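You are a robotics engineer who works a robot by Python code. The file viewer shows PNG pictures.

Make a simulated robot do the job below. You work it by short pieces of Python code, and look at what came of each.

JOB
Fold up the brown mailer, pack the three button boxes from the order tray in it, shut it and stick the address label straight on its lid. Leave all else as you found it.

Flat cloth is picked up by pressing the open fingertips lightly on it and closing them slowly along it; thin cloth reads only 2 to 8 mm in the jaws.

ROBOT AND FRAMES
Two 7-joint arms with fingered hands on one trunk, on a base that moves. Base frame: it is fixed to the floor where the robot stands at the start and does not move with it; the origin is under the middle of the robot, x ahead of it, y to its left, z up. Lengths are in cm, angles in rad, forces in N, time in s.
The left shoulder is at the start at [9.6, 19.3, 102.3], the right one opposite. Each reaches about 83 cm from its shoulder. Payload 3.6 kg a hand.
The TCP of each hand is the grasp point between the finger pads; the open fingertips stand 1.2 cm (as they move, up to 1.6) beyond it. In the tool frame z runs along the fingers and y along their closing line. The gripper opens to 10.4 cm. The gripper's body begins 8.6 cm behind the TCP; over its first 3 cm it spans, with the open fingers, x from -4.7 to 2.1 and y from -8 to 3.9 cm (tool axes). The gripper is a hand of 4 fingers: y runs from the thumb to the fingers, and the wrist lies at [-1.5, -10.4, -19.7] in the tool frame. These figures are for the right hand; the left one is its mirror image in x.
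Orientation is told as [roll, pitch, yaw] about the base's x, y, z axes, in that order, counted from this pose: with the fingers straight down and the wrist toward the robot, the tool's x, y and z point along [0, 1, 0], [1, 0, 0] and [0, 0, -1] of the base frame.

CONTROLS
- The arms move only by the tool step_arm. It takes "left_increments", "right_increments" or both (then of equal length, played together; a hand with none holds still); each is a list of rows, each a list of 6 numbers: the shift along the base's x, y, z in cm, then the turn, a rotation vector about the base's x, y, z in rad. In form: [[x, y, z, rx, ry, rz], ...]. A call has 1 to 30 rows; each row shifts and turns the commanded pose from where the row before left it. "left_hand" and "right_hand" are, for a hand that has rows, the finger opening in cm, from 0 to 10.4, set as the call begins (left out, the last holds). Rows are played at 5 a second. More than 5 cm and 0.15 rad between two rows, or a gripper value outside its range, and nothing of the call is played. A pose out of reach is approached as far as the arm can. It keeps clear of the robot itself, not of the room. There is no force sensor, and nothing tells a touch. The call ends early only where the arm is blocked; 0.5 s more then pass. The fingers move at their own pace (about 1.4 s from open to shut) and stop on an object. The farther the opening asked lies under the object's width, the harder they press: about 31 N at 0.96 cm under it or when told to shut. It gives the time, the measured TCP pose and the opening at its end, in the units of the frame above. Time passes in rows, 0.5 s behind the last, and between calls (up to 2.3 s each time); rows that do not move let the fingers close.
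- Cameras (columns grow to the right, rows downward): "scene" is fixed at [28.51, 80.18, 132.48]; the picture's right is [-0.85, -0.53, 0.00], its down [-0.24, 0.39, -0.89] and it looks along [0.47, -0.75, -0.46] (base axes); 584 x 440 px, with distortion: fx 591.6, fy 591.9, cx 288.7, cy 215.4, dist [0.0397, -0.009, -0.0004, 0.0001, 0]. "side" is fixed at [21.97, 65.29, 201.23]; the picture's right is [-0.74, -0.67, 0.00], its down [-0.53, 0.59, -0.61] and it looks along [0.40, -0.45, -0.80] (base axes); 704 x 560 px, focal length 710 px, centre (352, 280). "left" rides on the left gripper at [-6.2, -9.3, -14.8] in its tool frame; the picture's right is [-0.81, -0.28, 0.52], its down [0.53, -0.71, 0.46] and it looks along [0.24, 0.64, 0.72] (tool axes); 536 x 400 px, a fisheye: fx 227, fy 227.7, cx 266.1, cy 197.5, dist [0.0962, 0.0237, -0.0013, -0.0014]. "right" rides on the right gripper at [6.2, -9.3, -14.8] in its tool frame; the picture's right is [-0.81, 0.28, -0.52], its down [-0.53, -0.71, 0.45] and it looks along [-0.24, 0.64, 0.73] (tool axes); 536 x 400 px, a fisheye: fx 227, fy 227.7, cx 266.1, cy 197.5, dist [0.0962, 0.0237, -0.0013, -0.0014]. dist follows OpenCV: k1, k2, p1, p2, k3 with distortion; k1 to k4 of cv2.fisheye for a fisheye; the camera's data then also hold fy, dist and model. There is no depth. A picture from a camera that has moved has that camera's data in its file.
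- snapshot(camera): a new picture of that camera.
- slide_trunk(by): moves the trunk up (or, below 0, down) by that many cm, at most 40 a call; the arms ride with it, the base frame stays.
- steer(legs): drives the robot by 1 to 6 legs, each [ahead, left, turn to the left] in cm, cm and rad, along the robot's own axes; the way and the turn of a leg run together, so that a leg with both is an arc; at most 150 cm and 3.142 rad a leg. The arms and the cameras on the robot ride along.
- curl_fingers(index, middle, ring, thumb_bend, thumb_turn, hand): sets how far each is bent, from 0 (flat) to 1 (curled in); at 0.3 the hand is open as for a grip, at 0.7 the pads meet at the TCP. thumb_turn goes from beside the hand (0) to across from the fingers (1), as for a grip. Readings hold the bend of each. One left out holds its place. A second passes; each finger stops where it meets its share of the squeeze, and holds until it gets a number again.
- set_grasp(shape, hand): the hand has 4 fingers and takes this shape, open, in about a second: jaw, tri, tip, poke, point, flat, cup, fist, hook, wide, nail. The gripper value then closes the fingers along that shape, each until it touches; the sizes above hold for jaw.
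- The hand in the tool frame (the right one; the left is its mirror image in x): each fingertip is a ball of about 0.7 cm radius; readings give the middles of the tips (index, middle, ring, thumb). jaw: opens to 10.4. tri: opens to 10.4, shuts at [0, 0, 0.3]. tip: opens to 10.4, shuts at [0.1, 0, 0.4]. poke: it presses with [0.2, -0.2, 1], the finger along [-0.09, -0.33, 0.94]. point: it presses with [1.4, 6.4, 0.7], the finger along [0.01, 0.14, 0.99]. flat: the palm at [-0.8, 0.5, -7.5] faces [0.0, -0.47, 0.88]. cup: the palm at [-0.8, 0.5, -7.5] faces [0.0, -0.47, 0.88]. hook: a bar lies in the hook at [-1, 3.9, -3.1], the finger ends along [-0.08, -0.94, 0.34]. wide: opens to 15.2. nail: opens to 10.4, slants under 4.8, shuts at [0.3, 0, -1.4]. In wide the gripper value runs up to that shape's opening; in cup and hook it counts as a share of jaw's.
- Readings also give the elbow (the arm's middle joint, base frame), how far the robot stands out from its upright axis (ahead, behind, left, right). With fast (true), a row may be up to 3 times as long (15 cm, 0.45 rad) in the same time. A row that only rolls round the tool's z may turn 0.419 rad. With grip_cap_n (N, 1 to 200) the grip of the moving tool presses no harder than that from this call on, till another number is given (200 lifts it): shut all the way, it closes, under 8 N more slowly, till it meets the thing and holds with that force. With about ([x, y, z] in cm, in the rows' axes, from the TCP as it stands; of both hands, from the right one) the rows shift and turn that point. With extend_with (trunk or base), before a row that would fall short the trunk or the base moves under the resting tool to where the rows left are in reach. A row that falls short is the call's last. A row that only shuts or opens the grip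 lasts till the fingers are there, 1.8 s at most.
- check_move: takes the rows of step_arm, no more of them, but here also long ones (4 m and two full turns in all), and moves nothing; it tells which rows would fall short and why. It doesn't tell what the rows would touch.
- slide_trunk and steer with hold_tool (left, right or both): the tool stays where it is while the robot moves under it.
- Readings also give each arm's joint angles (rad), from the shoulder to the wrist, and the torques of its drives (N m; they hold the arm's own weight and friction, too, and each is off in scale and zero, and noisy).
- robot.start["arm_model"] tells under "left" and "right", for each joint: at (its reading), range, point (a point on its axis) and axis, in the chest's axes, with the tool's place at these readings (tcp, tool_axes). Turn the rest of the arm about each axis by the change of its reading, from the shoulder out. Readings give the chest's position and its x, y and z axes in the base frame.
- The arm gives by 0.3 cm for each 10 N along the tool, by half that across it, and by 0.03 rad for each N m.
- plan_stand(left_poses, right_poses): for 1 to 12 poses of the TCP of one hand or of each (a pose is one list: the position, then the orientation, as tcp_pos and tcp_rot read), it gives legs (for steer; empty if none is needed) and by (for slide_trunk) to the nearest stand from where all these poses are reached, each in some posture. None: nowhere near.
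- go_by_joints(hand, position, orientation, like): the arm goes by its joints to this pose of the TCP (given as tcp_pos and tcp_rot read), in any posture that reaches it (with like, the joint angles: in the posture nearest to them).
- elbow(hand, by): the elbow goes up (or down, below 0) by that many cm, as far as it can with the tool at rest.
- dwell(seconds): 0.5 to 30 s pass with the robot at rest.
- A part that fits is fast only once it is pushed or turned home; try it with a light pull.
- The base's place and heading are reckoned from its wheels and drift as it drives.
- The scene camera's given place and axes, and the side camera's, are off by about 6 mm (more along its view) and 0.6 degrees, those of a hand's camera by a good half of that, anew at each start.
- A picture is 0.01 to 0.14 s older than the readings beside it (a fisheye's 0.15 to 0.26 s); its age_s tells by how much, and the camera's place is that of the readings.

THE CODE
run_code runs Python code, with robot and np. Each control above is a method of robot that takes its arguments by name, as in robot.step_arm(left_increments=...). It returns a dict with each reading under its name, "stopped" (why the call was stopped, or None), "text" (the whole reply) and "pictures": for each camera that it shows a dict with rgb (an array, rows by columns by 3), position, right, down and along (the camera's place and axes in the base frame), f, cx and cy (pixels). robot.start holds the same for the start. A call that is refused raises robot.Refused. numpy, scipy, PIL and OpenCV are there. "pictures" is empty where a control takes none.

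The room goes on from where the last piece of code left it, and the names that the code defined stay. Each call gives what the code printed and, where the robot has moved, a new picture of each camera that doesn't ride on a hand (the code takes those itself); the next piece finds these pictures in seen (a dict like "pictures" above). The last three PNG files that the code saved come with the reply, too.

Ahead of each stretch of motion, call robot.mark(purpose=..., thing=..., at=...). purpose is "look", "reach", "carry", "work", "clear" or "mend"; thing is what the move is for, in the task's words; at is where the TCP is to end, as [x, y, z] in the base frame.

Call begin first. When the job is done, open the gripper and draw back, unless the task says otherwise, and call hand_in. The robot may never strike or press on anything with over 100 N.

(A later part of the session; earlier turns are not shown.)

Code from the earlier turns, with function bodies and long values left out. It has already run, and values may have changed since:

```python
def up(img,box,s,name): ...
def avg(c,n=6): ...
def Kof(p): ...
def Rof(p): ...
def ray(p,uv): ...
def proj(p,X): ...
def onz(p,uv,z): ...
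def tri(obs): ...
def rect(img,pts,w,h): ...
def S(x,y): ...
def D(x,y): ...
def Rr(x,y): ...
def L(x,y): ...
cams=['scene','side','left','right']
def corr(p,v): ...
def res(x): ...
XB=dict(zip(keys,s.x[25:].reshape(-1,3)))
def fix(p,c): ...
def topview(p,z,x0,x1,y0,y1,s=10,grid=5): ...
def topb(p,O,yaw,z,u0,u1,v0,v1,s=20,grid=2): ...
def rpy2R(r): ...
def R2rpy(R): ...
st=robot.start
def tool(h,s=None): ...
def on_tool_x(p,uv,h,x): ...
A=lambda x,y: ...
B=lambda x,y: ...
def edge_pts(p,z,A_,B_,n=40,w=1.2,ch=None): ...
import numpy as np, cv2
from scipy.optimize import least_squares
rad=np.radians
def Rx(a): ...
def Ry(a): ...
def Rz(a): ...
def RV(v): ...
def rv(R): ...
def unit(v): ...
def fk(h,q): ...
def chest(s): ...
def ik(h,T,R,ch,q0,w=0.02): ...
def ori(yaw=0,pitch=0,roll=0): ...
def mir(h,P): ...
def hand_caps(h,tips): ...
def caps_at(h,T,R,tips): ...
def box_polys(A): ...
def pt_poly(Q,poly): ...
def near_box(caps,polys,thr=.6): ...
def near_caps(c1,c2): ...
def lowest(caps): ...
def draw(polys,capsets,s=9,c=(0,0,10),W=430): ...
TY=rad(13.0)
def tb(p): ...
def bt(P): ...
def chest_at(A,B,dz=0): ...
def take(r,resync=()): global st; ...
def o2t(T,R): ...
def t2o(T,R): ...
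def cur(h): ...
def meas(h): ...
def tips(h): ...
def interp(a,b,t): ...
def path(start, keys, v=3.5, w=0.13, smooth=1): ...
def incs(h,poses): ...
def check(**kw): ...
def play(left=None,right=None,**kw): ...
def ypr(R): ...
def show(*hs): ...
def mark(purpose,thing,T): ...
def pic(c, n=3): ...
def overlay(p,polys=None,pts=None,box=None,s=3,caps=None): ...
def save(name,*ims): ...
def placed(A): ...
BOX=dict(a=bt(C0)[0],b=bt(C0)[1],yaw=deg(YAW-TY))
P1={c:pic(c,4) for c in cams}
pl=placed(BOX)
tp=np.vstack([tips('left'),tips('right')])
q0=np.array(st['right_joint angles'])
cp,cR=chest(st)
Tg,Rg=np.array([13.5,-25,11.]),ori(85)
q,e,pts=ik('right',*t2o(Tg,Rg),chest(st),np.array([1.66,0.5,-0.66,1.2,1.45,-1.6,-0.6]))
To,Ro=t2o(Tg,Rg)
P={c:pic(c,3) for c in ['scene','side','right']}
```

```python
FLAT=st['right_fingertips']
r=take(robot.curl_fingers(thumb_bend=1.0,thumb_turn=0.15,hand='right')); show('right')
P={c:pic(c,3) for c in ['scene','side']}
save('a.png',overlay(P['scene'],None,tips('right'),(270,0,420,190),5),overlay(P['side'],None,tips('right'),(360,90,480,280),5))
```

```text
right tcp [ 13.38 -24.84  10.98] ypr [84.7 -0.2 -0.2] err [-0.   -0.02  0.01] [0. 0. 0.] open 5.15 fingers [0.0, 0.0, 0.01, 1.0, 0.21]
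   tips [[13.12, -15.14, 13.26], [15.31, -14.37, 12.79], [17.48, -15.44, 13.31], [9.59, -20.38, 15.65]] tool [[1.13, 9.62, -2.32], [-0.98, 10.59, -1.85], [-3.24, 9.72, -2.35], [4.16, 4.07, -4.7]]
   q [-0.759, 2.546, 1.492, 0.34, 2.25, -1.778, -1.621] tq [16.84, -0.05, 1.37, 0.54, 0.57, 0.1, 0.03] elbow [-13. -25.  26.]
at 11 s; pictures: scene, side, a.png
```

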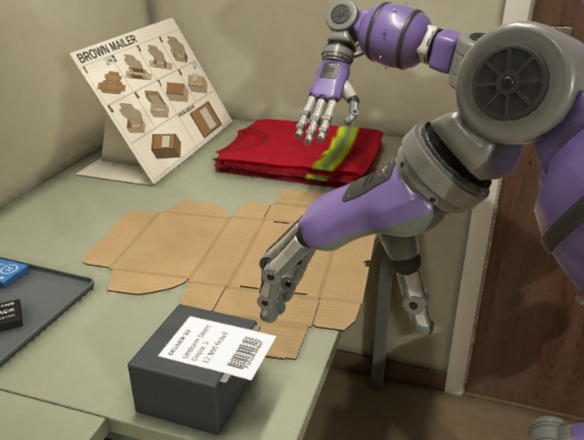

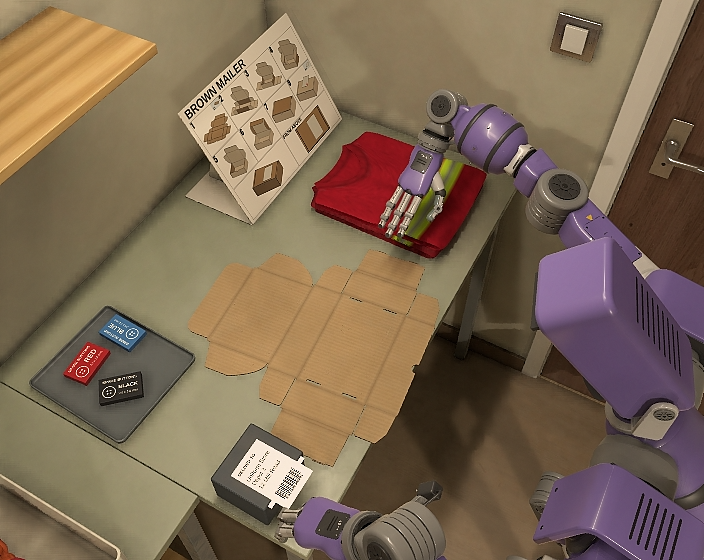

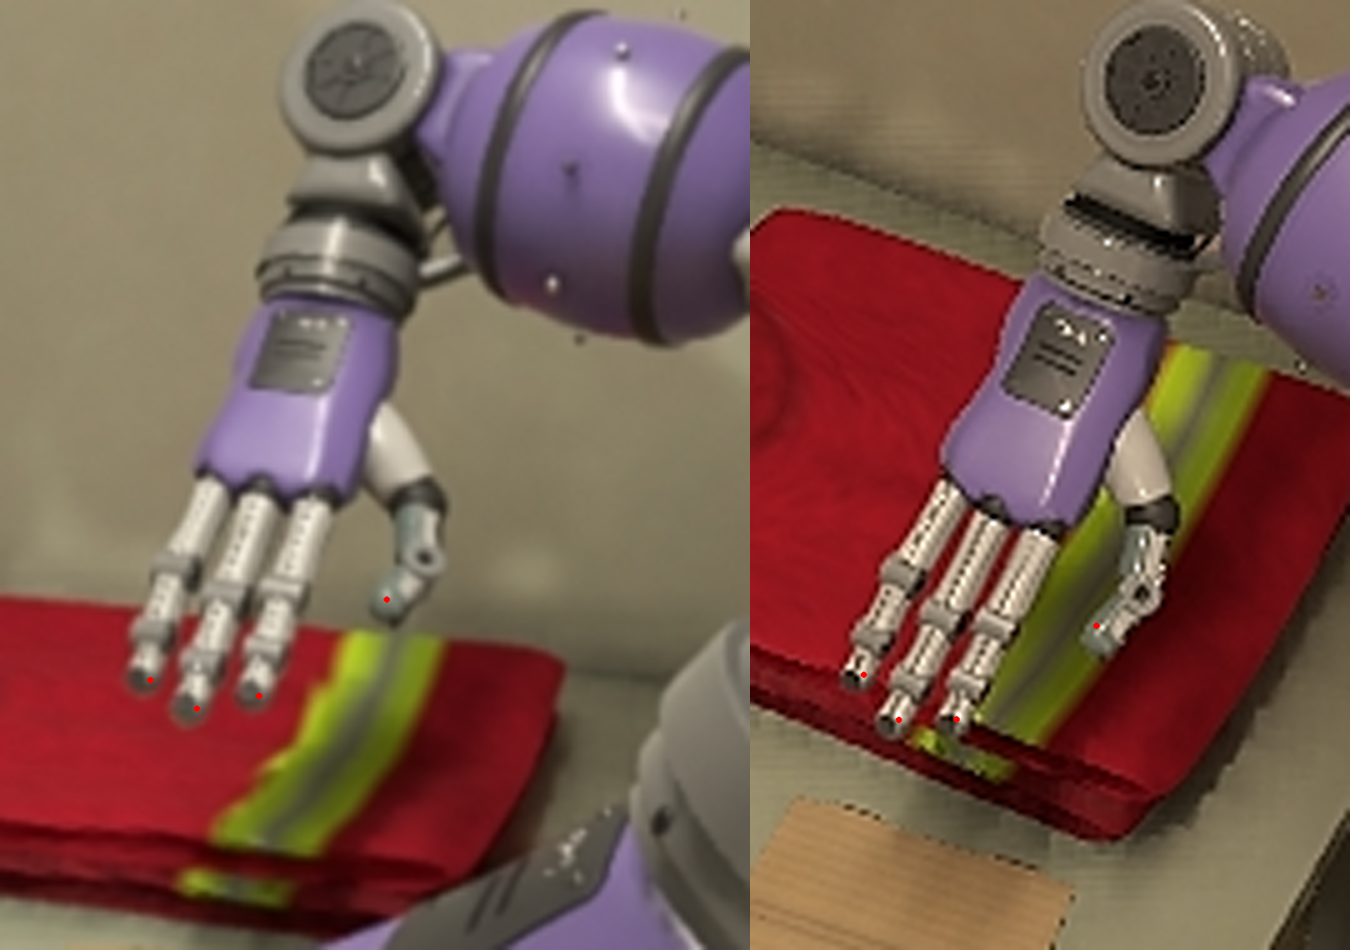

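```python
def two(h,i,j,Pi,heading,lean,tp=None):
    # tip i at Pi, tip j level with it toward 'heading'; hand leans about that line
    tp=np.array(st[h+'_fingertips'] if tp is None else tp); d=unit(tp[j]-tp[i]); z=unit(np.array([0,0,1.])-d*d[2])
    Mt=np.array([d,z,np.cross(d,z)]).T
    dw=np.array([np.cos(rad(heading)),np.sin(rad(heading)),0]); zw=RV(dw*rad(lean))@np.array([0,0,-1.])
    R=np.array([dw,zw,np.cross(dw,zw)]).T@Mt.T
    return np.array(Pi,float)-R@tp[i],R
def bx(p,B=None):
    B=B or BOX; return Rz(rad(B['yaw']))@np.array(p,float)+[B['a'],B['b'],0]
def at_tip(h,i,P,R,tp=None):
    tp=np.array(st[h+'_fingertips'] if tp is None else tp); return np.array(P,float)-R@(tp[i] if np.isscalar(i) else np.array(i)),R
B2=dict(a=3.65,b=5.5,yaw=0)
Lt=two('left',3,0,bx([-6.1,8.5,.9]),-90+BOX['yaw'],20); print(Lt[0],ypr(Lt[1]),(Lt[1]@[1.5,-10.4,-19.7]+Lt[0]))
Ld=two('left',3,0,bx([-6.1,8.5,.9],B2),-90,20)
Lh=two('left',3,0,bx([0.3,8.5,.9],B2),-90,33)
pL=path(cur('left'),[(np.array([0,24,15.]),interp(cur('left'),Lt,.6)[1]),(Lt[0]+[0,1,4],Lt[1]),Lt,Ld,Lh])
check(left=pL)
FA=unit([0,6.5,5.2])
def backpose(th,s=5.2,v=-9.6,yaw=88):
    t=rad(th); rho=min(max(th-8,0),75)
    R=ori(yaw,12-min(th,60)/60*8)@RV(FA*rad(rho)*RS)
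    P=np.array([7.15+s*np.cos(t)+.9*np.sin(t),v,.2+s*np.sin(t)-.9*np.cos(t)]); P[2]=max(P[2],.95+.3)
    return at_tip('right',0,bx(P,B2),R)
for RS in (1,-1):
    T,R=backpose(90); print(RS,(R@[1,0,0]).round(2))
```

```text
[6.64252658 7.6303006  1.25976054] [-81.2   1.4  20. ] [-0.2669784  17.56969335 20.02054978]
left every row is in reach
left fingertips at the last pose, as now bent (base frame): [[65.0, 3.2, 81.1], [66.5, 3.6, 82.0], [67.6, 3.9, 83.2], [62.3, 14.6, 81.1]]
1 [-0.24  0.56  0.79]
-1 [-0.28 -0.54 -0.79]
at 11 s; pictures: scene, side
```

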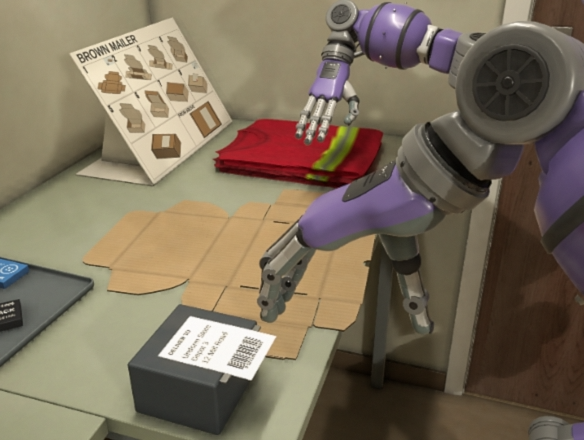

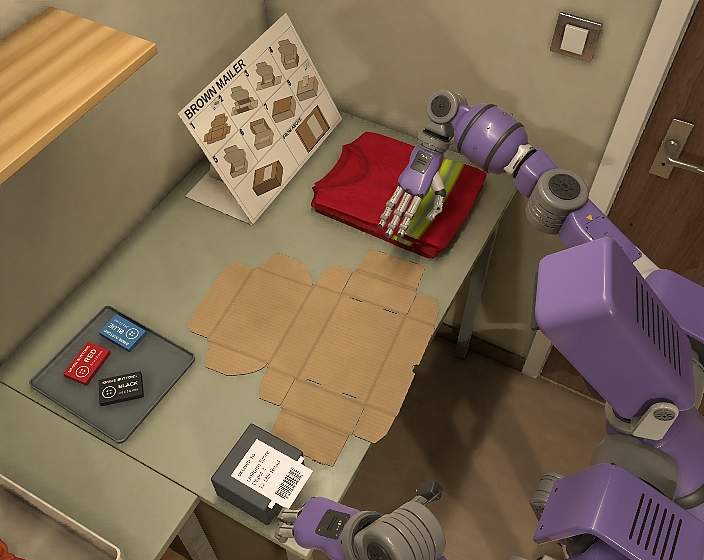

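```python
RS=-1
keys=[backpose(0,v=-19.5),backpose(0)]+[backpose(t) for t in range(10,125,10)]
pR=path(cur('right'),keys)
check(right=pR)
TL=st['left_fingertips']; TR=st['right_fingertips']
ims=[]
for th in (0,45,90,120):
    T,R=backpose(th); cr=caps_at('right',T,R,TR); cl=caps_at('left',*Lh,TL); pl=placed({**B2,'B':th})
    print(th,'low',lowest(cr),'R',near_box(cr,pl),'L',near_box(cl,pl,1.0),near_caps(cl,cr))
    if th in(0,120): ims.append(draw(pl,[cl,cr],7,(8,0,10)))
save('a.png',np.vstack(ims))
# shirt height
print(tri([(P1['scene'],(216,167)),(P1['side'],(313,206))]),tri([(P1['scene'],(215,153)),(P1['side'],(313,190))]))
```

```text
right right hand would fall short: row 2, 3, 4, 5 (row 2: joint 2 at its end (1 is at the shoulder); short by 1.1 cm and 0.017 rad; another posture of the arm reaches the last pose; with extend_with the robot looks for a place from which the rows are in reach)
right fingertips at the last pose, as now bent (base frame): [[71.1, -2.1, 85.4], [71.1, 0.0, 86.5], [71.7, 0.5, 88.9], [73.2, -8.5, 85.8]]
0 low (0.27, 'middle2') R {('index2', 'B'): 0.3, ('middle2', 'B'): 0.4, ('middle2', 'lid'): 0.1, ('ring2', 'lid'): 0.4, ('ring2', 'dR'): 0.5} L {('index2', 'base'): -0.0, ('middle2', 'base'): 0.8, ('thumb2', 'base'): -0.1} (10.0, 'ring2', 'index2')
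45 low (2.52, 'index2') R {('index1', 'eBR'): 0.2, ('index1', 'dR'): 0.5, ('index2', 'B'): -0.5, ('index2', 'eBR'): -0.7, ('index2', 'lid'): 0.3, ('index2', 'dR'): 0.3, ('middle1', 'lid'): 0.5, ('middle1', 'dR'): -0.5, ('middle2', 'B'): 0.5, ('middle2', 'lid'): -0.4, ('middle2', 'dR'): -0.7, ('ring1', 'dR'): -0.8, ('ring2', 'lid'): -0.1, ('ring2', 'dR'): -0.7, ('thumb2', 'eBR'): -0.1} L {('index2', 'base'): -0.0, ('middle2', 'base'): 0.8, ('thumb2', 'base'): -0.1} (9.1, 'ring2', 'index2')
90 low (4.68, 'index2') R {('index1', 'dR'): 0.1, ('index2', 'B'): 0.1, ('index2', 'eBR'): 0.1, ('index2', 'lid'): 0.4, ('index2', 'dR'): 0.2, ('middle1', 'lid'): 0.5, ('middle1', 'dR'): 0.2, ('middle2', 'B'): 0.5, ('middle2', 'lid'): 0.3, ('middle2', 'dR'): 0.3, ('palm', 'dR'): -0.6} L {('index2', 'base'): -0.0, ('middle2', 'base'): 0.8, ('thumb2', 'base'): -0.1} (6.3, 'ring2', 'middle2')
120 low (4.43, 'index2') R {('index2', 'B'): 0.2, ('index2', 'eBR'): 0.6} L {('index2', 'base'): -0.0, ('middle2', 'base'): 0.8, ('thumb2', 'base'): -0.1, ('palm', 'lid'): 0.9, ('wrist', 'tuck'): 0.5} (4.5, 'ring2', 'middle2')
(array([ 38.90836997, -22.725593  ,   1.12311806]), [array([0.4, 0. ]), array([-0.4, -0.1])]) (array([ 40.3295322 , -25.45157714,   3.20953862]), [array([ 0.1, -0. ]), array([-0., -0.])])
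at 11 s; pictures: scene, side, a.png
```

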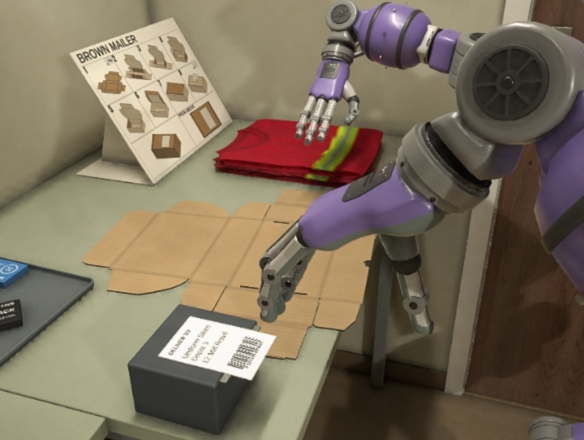

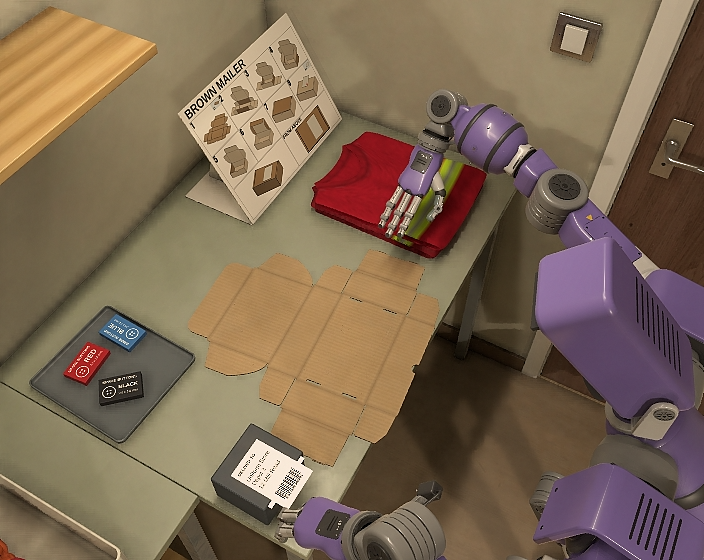

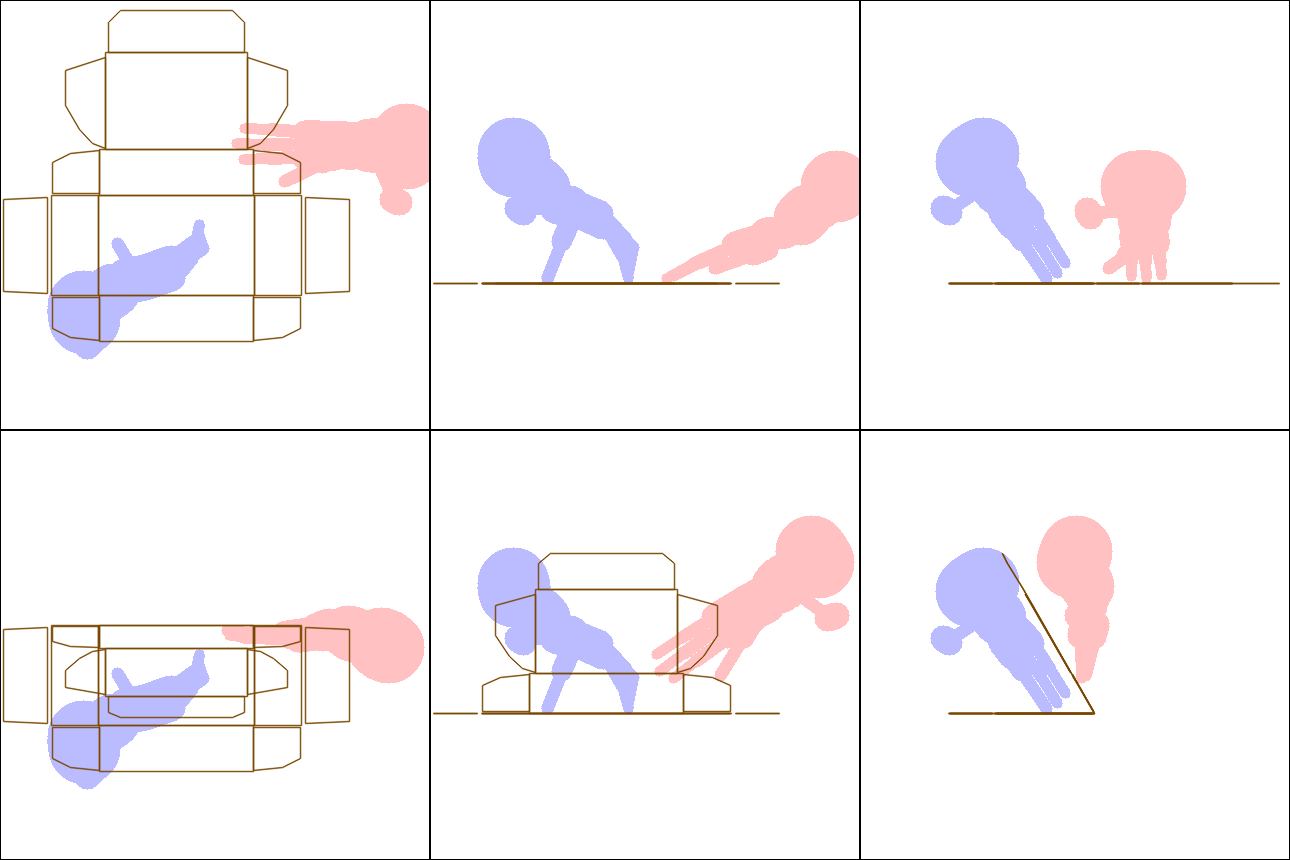

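```python
Lt=two('left',3,0,bx([-6.1,8.5,.85]),-90+BOX['yaw'],20)
mark('reach','base of the brown mailer',Lt[0])
pL=path(cur('left'),[(np.array([0,25,15.]),interp(cur('left'),Lt,.6)[1]),(Lt[0]+[0,1,4],Lt[1]),(Lt[0]+[0,0,1],Lt[1],1.5),(Lt[0],Lt[1],.5)])
print(len(pL))
r=play(left=pL); show('left')
P={c:pic(c,3) for c in ['scene','left']}
save('a.png',overlay(P['scene'],None,tips('left'),(200,180,400,340),5))
save('b.png',overlay(P['left'],placed(BOX),tips('left'),None,2))
```

```text
20
left tcp [6.85 7.59 1.35] ypr [-81.1   1.2  20.1] err [ 0.21 -0.04  0.14] [ 0.3 -0.1  0.1] open 10.37 jaw [0.3, 0.3, 0.3, 0.3, 0.97]
   tips [[7.27, 1.78, 0.97], [8.92, 1.96, 1.41], [10.37, 2.07, 2.43], [6.1, 13.43, 1.02]] tool [[-0.63, 5.8, 0.31], [1.08, 5.88, 0.46], [2.79, 6.02, 0.01], [0.07, -5.89, 0.25]]
   q [-0.789, 2.562, 1.307, 1.819, 1.398, -0.646, -0.171] tq [13.35, 0.1, 6.8, -0.07, -0.13, 0.79, 0.13] elbow [-13.  43.  26.]
at 15 s; pictures: scene, side, a.png, b.png
```

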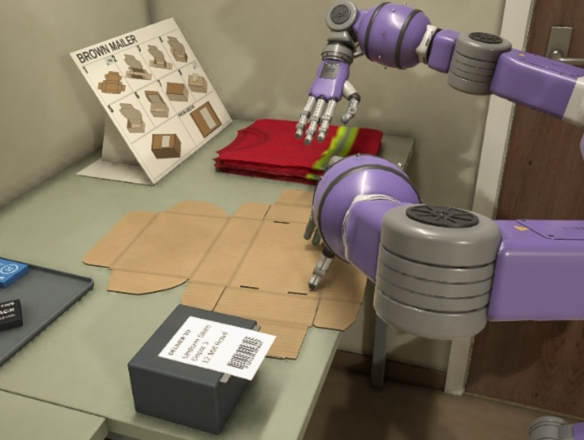

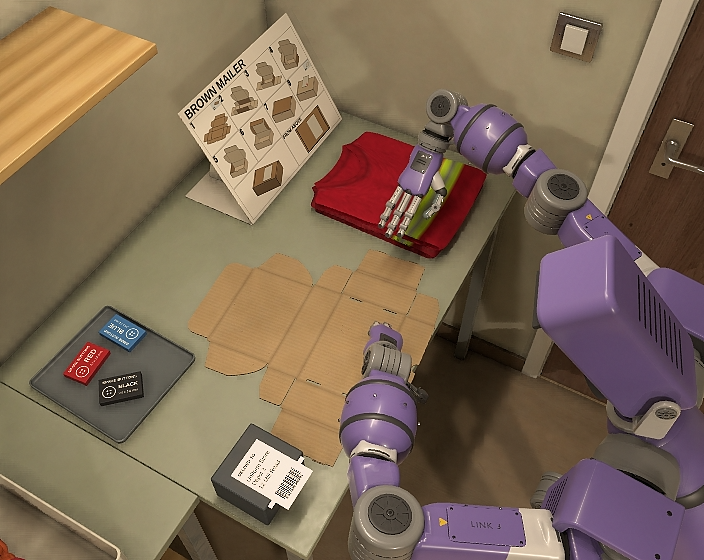

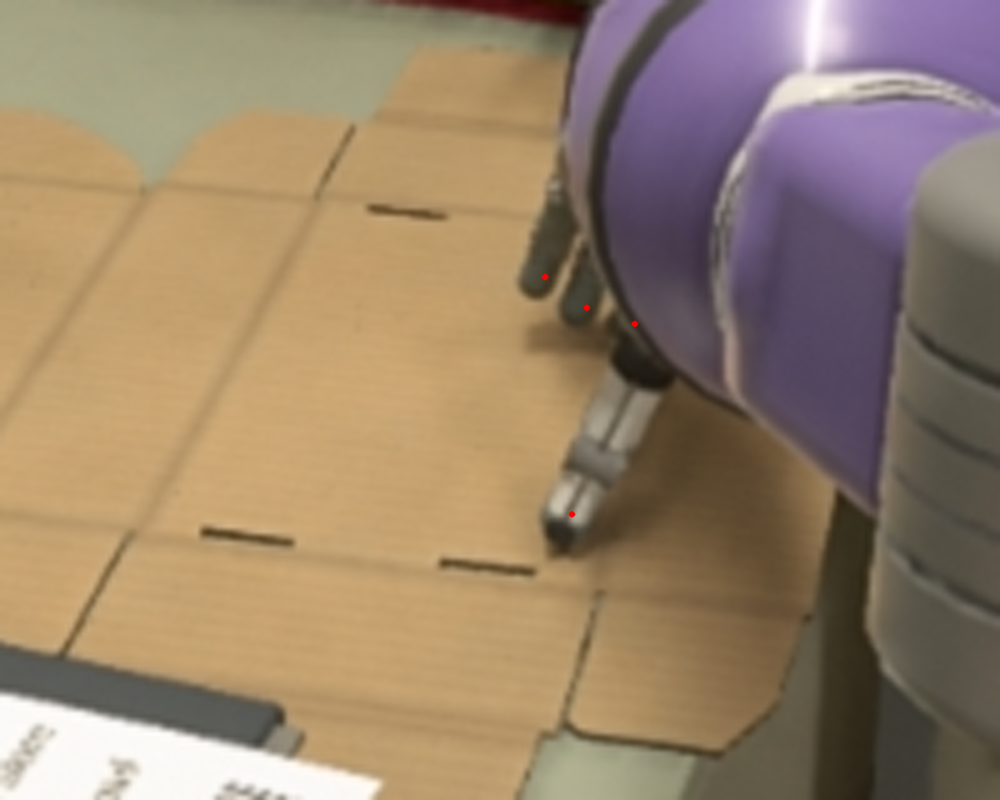

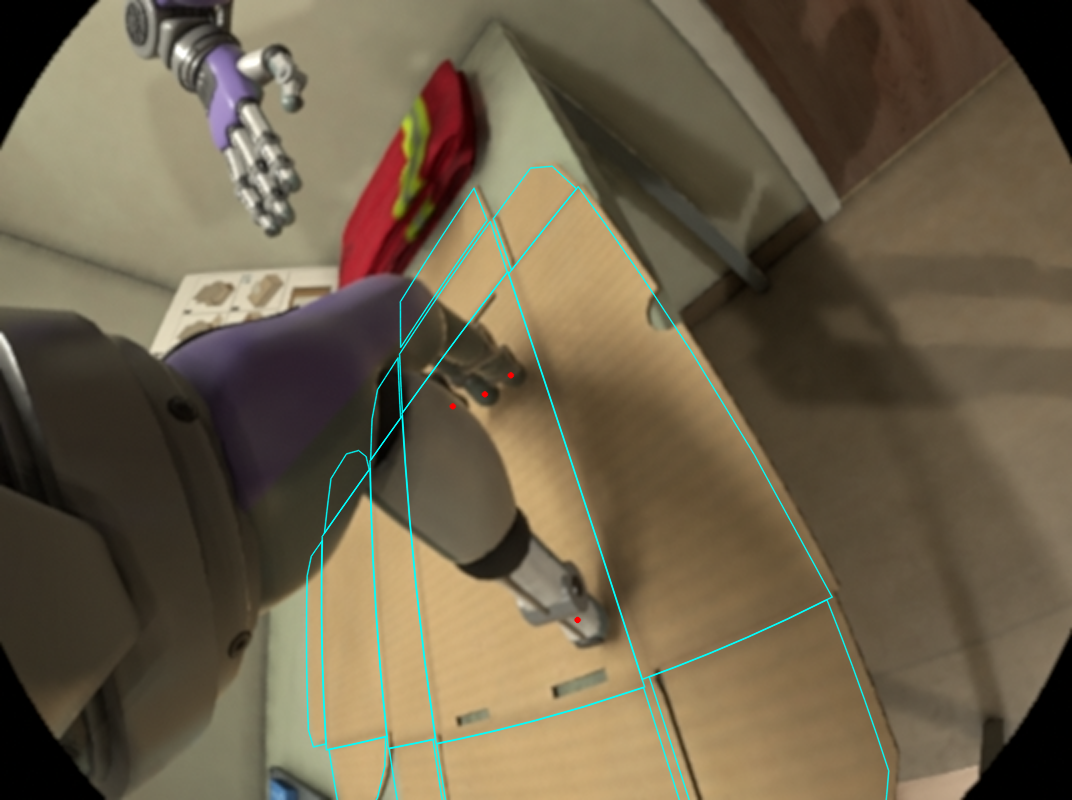

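```python
p=P['left']
for k,uv in [('slotLF',(581,686)),('slotLB',(473,717)),('cLF',(657,672)),('slotRF',(488,305)),('cLB',(388,735))]:
    uv=((uv[0]+.5)/2-.5,(uv[1]+.5)/2-.5)
    print(k,bt(XB[k]).round(2),[ (onz(p,uv,z)[0]-bt(XB[k]))[:2].round(2) for z in (0.2,0,-.2,0.4)])
save('a.png',overlay(p,None,None,(230,270,350,380),9))
print(st['chest position'],st['robot x, y, heading'])
```

```text
slotLF [ 8.05 15.75  0.21] [array([-0.67, -0.12]), array([-0.47, -0.12]), array([-0.26, -0.11]), array([-0.88, -0.12])]
slotLB [15.54 16.54  0.22] [array([-0.71, -0.28]), array([-0.39, -0.27]), array([-0.06, -0.26]), array([-1.03, -0.29])]
cLF [ 4.51 16.06  0.2 ] [array([-0.56, -0.35]), array([-0.41, -0.35]), array([-0.26, -0.35]), array([-0.71, -0.36])]
slotRF [10.17 -5.45  0.21] [array([-1.15,  0.12]), array([-0.92, -0.21]), array([-0.69, -0.54]), array([-1.38,  0.45])]
cLB [18.9  17.33  0.22] [array([ 6.25, -0.28]), array([ 6.74, -0.25]), array([ 7.23, -0.23]), array([ 5.76, -0.3 ])]
[18.7, -0.63, 104.0] [11.19, -2.65, 0.225]
at 15 s; pictures: a.png
```

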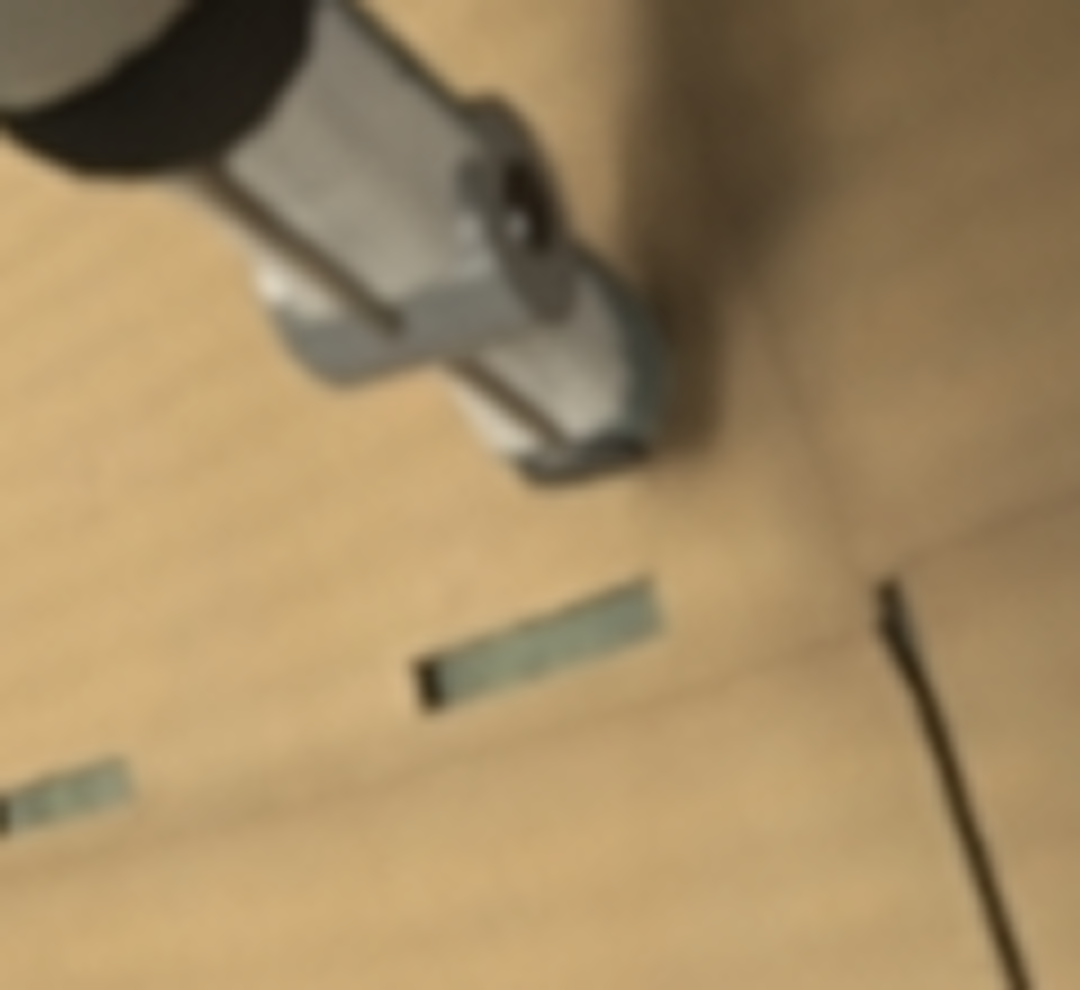

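```python
OT=Rz(TY)@np.array([-.35,-.15,0])
Lt=two('left',3,0,bx([-6.05,8.5,.45]),-90+BOX['yaw'],20)
mark('reach','base of the brown mailer',Lt[0])
c=cur('left')
r=play(left=[(Lt[0]+[0,0,.3],Lt[1]),Lt]); show('left')
P={c:pic(c,3) for c in ['scene','left']}
save('a.png',overlay(P['scene'],None,tips('left'),(270,220,370,320),8))
save('b.png',overlay(P['left'],placed(BOX),None,(200,150,380,380),5))
```

```text
left tcp [6.87 7.71 1.08] ypr [-81.1   1.3  20.2] err [0.17 0.07 0.27] [ 0.2 -0.2  0.1] open 10.37 jaw [0.3, 0.3, 0.3, 0.3, 0.97]
   tips [[7.38, 1.81, 0.71], [8.93, 2.08, 1.16], [10.38, 2.19, 2.17], [6.03, 13.63, 0.89]] tool [[-0.56, 5.9, 0.34], [1.08, 5.88, 0.46], [2.79, 6.02, 0.01], [0.06, -5.98, 0.08]]
   q [-0.792, 2.562, 1.3, 1.831, 1.375, -0.641, -0.148] tq [12.23, 0.5, 5.81, 0.18, 0.04, 0.45, 0.04] elbow [-12.  43.  26.]
at 16 s; pictures: scene, side, a.png, b.png
```

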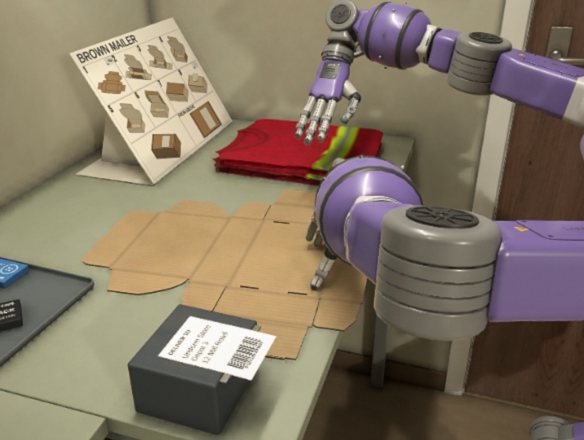

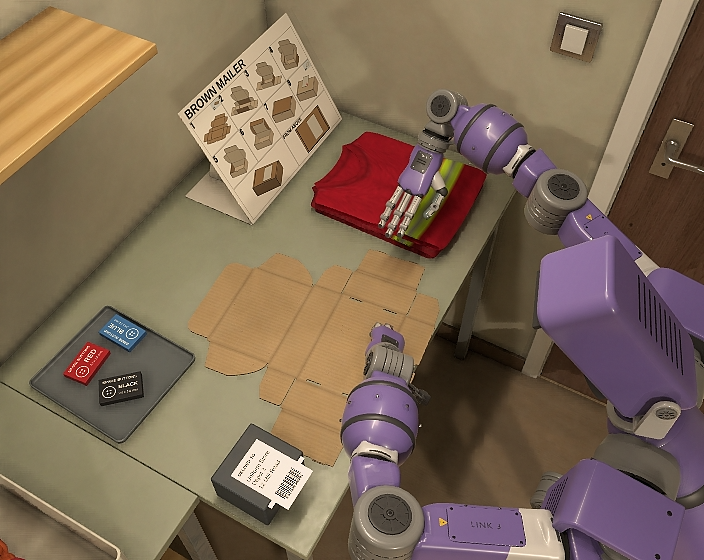

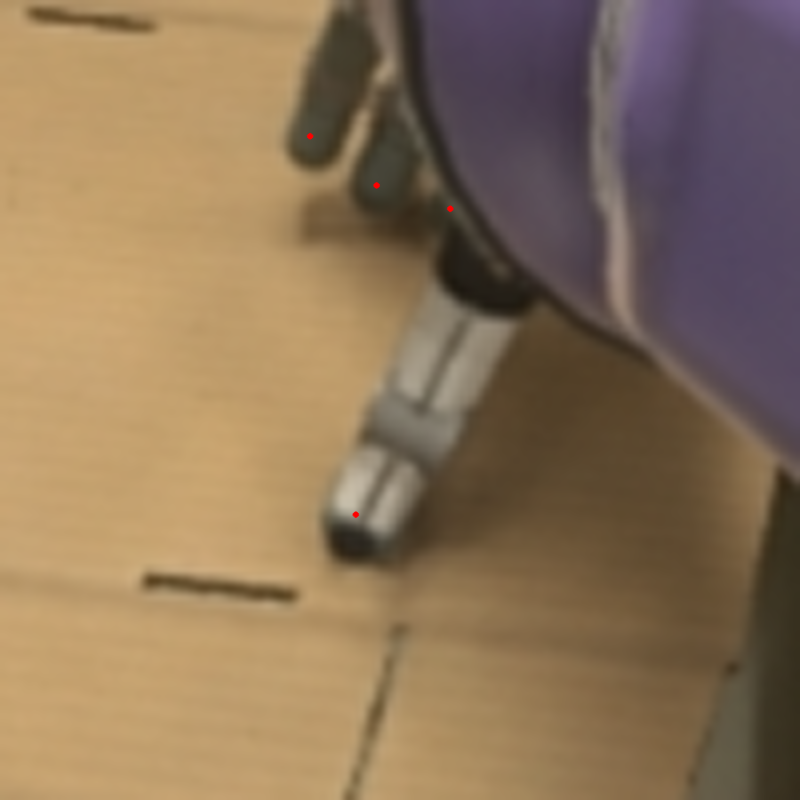

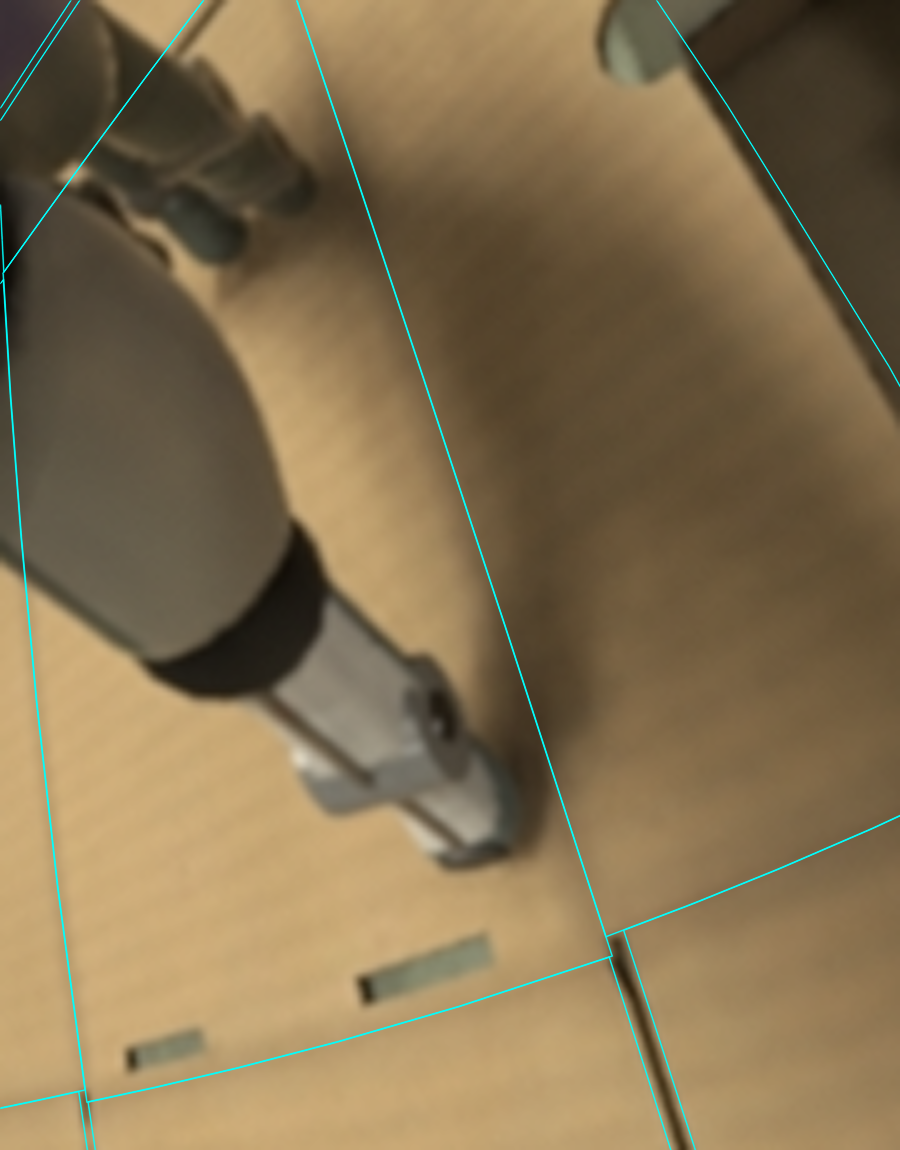

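```python
keys=[]
for t,z in [(0.0,.3),(.3,.3),(.65,.28),(.85,.18),(1,.05)]:
    Bt={k:BOX[k]+(B2[k]-BOX[k])*t for k in B2}
    keys.append(two('left',3,0,bx([-6.05,8.5,z],Bt),-90+Bt['yaw'],20,TL))
mark('work','brown mailer: draw it to the table edge and tip its rear up',keys[-1][0])
r=play(left=path(cur('left'),keys,v=.9)); show('left')
BOX=dict(B2)
P={c:pic(c,3) for c in ['scene','left','side']}
save('a.png',overlay(P['scene'],placed(BOX),tips('left'),(100,170,440,400),4))
save('b.png',overlay(P['left'],placed(BOX),None,None,2))
save('c.png',overlay(P['side'],placed(BOX),None,(200,240,500,500),4))
```

```text
left tcp [-2.05  8.04  0.58] ypr [-86.7   1.7  20.3] err [ 0.18 -0.08  0.17] [-0.3 -0.4  0.2] open 9.59 jaw [0.35, 0.3, 0.3, 0.34, 0.97]
   tips [[-2.1, 2.91, 0.02], [-0.54, 2.24, 0.7], [0.91, 2.21, 1.72], [-2.72, 13.85, 0.15]] tool [[-0.57, 5.1, 0.55], [1.08, 5.88, 0.46], [2.79, 6.02, 0.01], [-0.41, -5.85, 0.12]]
   q [-0.819, 2.443, 1.309, 2.157, 1.161, -0.684, 0.037] tq [10.01, -0.09, 4.66, 0.3, 0.05, -0.03, -0.08] elbow [-14.  46.  25.]
at 19 s; pictures: scene, side, a.png, b.png, c.png
```

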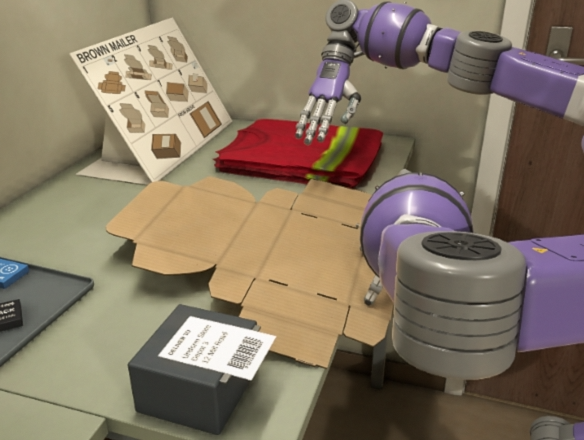

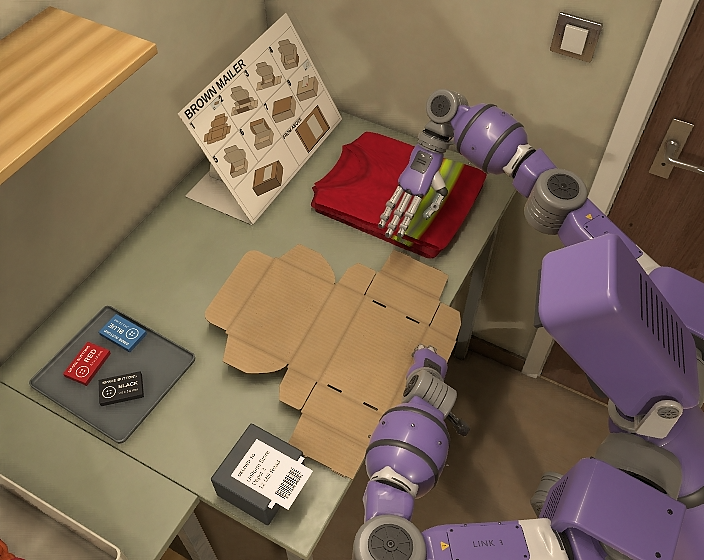

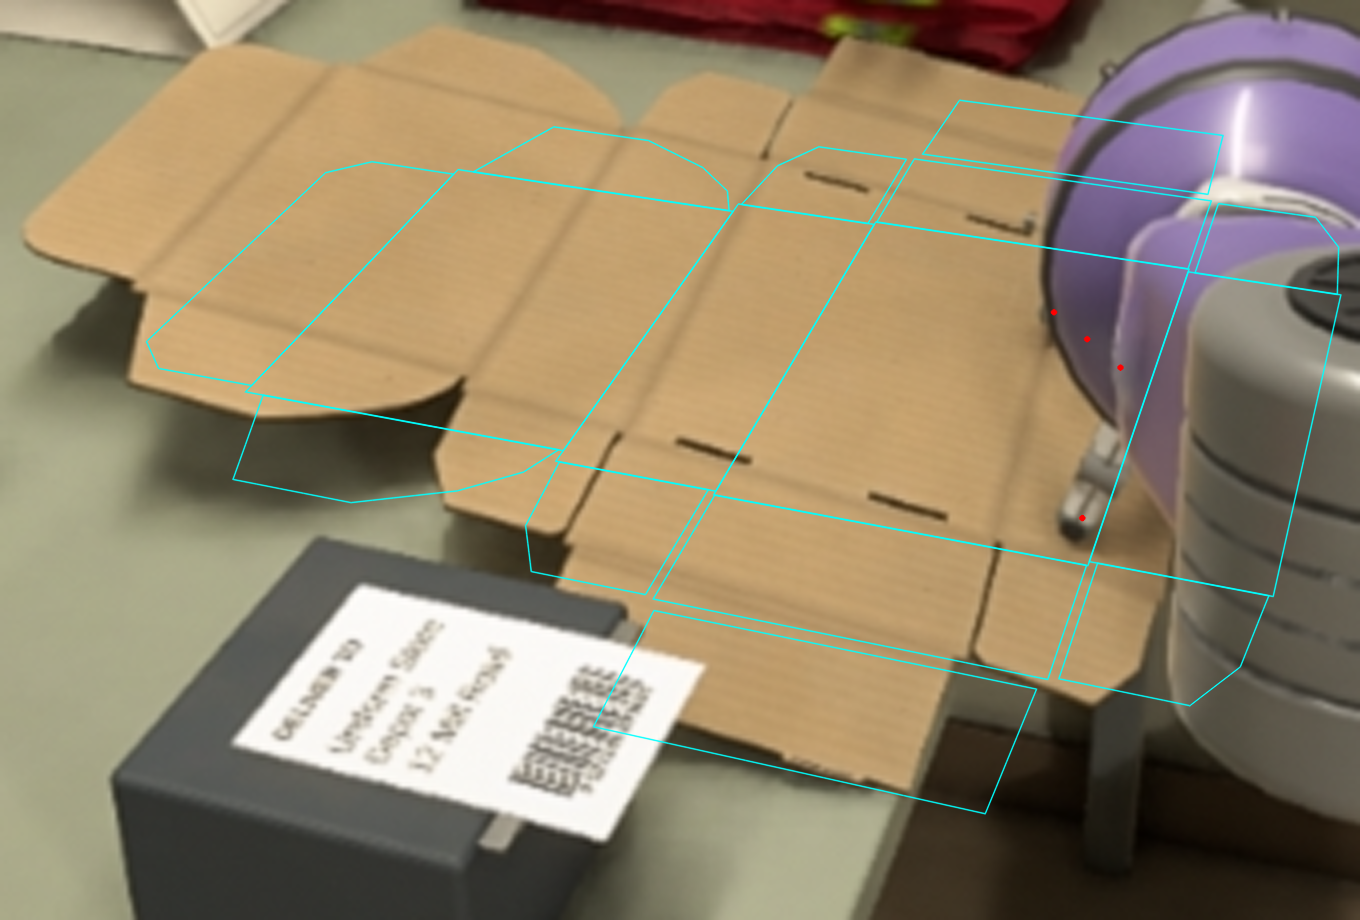

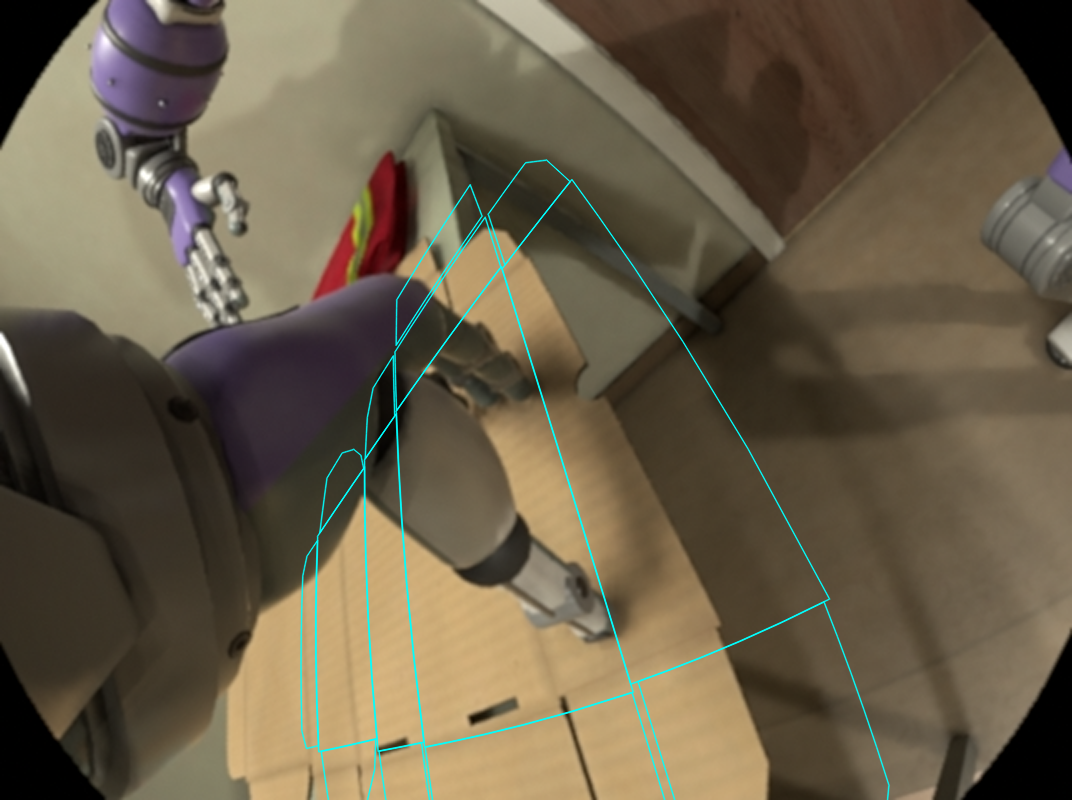

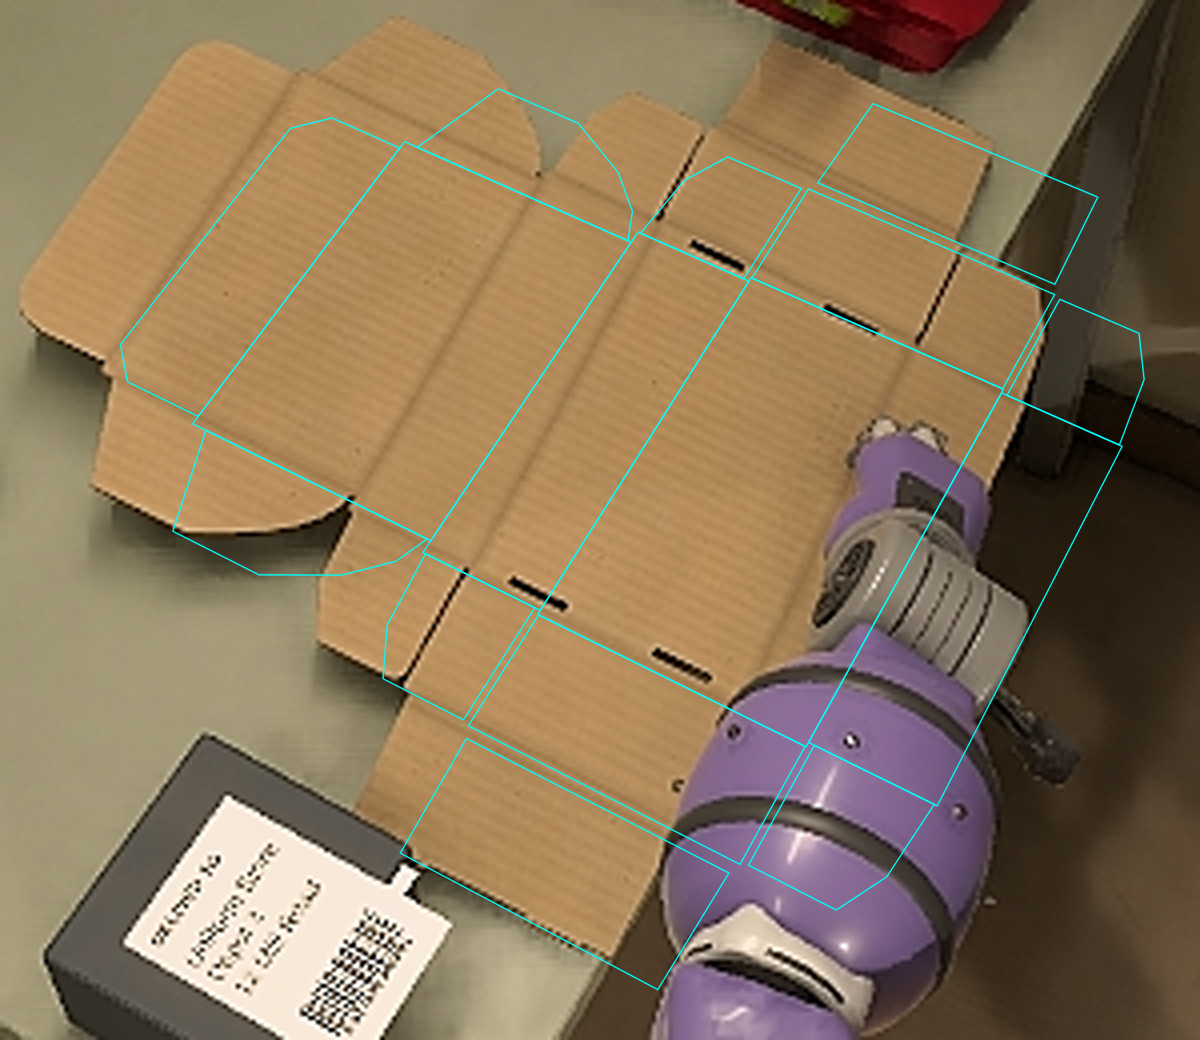

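```python
lib3=r'''
def boxR(A): return Rz(rad(A['yaw']))@Ry(-rad(A.get('tilt',0)))@Rx(rad(A.get('roll',0)))
def placed(A):
    return {k:p@boxR(A).T+[A['a'],A['b'],A.get('z',.15)] for k,p in box_polys(A).items()}
def lm(A,key,pl=None):
    if isinstance(key[0],str): return (pl or placed(A))[key[0]][key[1]]
    return boxR(A)@np.array([key[0],key[1],0.])+[A['a'],A['b'],A.get('z',.15)]
def unz(uv,box,s): return (box[0]+(uv[0]+.5)/s-.5,box[1]+(uv[1]+.5)/s-.5)
def fit(A,free,views,quiet=False):
    # views: (picture, crop, scale, [(landmark, pixel in the crop)])
    def f(x):
        B={**A,**dict(zip(free,x))}; pl=placed(B); r=[]
        for p,box,s,L_ in views:
            for key,uv in L_:
                X=lm(B,key,pl); r+=list((proj(p,X)[0]-unz(uv,box,s))*np.linalg.norm(X-p['position'])/p['f'])
        return np.r_[r,1e-3*(x-x0)]
    x0=np.array([A.get(k,.15 if k=='z' else 0) for k in free],float)
    s=least_squares(f,x0,loss='soft_l1',f_scale=.2)
    B={**A,**{k:round(float(v),2) for k,v in zip(free,s.x)}}
    if not quiet: print({k:B[k] for k in free},'res cm',np.linalg.norm(s.fun[:-len(free)].reshape(-1,2),axis=1).round(1))
    return B
sLB,sLF,sRB,sRF=(3.78,10.62),(-3.75,10.62),(3.78,-10.68),(-3.75,-10.68)
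'''
exec(lib3)
V=[(P['scene'],(100,170),4,[(sLB,(713,451)),(sLF,(908,507)),(sRB,(837,182)),(sRF,(998,225)),(('lid',3),(465,380)),(('lid',0),(622,128)),(('dL',2),(129,381)),(('eFL',3),(1095,704)),(('iL',1),(912,789)),(('lid',2),(135,286))]),
   (P['side'],(200,240),4,[(sLB,(538,593)),(sLF,(682,665)),(sRB,(717,254)),(sRF,(851,319)),(('lid',3),(352,497)),(('lid',0),(540,174)),(('dL',2),(93,485)),(('dR',2),(395,17)),(('iL',1),(614,957)),(('iR',2),(775,38)),(('iR',1),(997,142))]),
   (P['left'],(0,0),2,[(sLF,(493,711)),(sLB,(393,746)),(('F',2),(722,628))])]
BOX=fit(BOX,['a','b','yaw','z','tilt','F','B','lid','oL','oR'],V)
pl=placed(BOX)
for k in ['base','B','eBR','dR','oR','iR','F']: print(k,pl[k].round(1).tolist())
save('a.png',overlay(P['scene'],pl,None,(100,170,440,400),4))
```

```text
{'a': 7.84, 'b': 5.64, 'yaw': 4.31, 'z': 1.46, 'tilt': 9.77, 'F': -8.26, 'B': 0.59, 'lid': -2.47, 'oL': -0.95, 'oR': 2.4} res cm [0.1 0.1 0.3 0.3 0.4 0.5 0.1 0.  0.  0.1 0.1 0.1 0.2 0.1 0.4 0.4 0.2 0.1
 0.1 0.1 0.1 0.2 0.2 0.3]
base [[1.7, -6.1, 0.2], [15.7, -5.0, 2.7], [14.0, 17.3, 2.7], [-0.0, 16.3, 0.2]]
B [[15.7, -4.7, 2.7], [22.1, -4.3, 3.9], [20.5, 17.6, 3.9], [14.0, 17.1, 2.7]]
eBR [[16.0, -4.7, 2.7], [22.0, -4.3, 3.8], [21.9, -8.5, 3.8], [20.8, -11.1, 3.5], [16.5, -11.4, 2.7]]
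dR [[22.3, -3.5, 3.9], [35.0, -2.5, 5.6], [33.6, -8.3, 5.4], [28.7, -8.6, 4.7], [25.1, -7.0, 4.2], [23.1, -5.2, 4.0]]
oR [[1.7, -6.1, 0.3], [2.2, -12.6, 0.5], [16.1, -11.6, 2.9], [15.7, -5.0, 2.7]]
iR [[2.4, -13.2, 0.6], [3.1, -19.5, 0.9], [16.1, -18.5, 3.1], [15.9, -12.2, 2.9]]
F [[1.6, -5.8, 0.2], [-4.6, -6.3, -1.8], [-6.2, 15.6, -1.8], [-0.0, 16.0, 0.2]]
at 19 s; pictures: a.png
```

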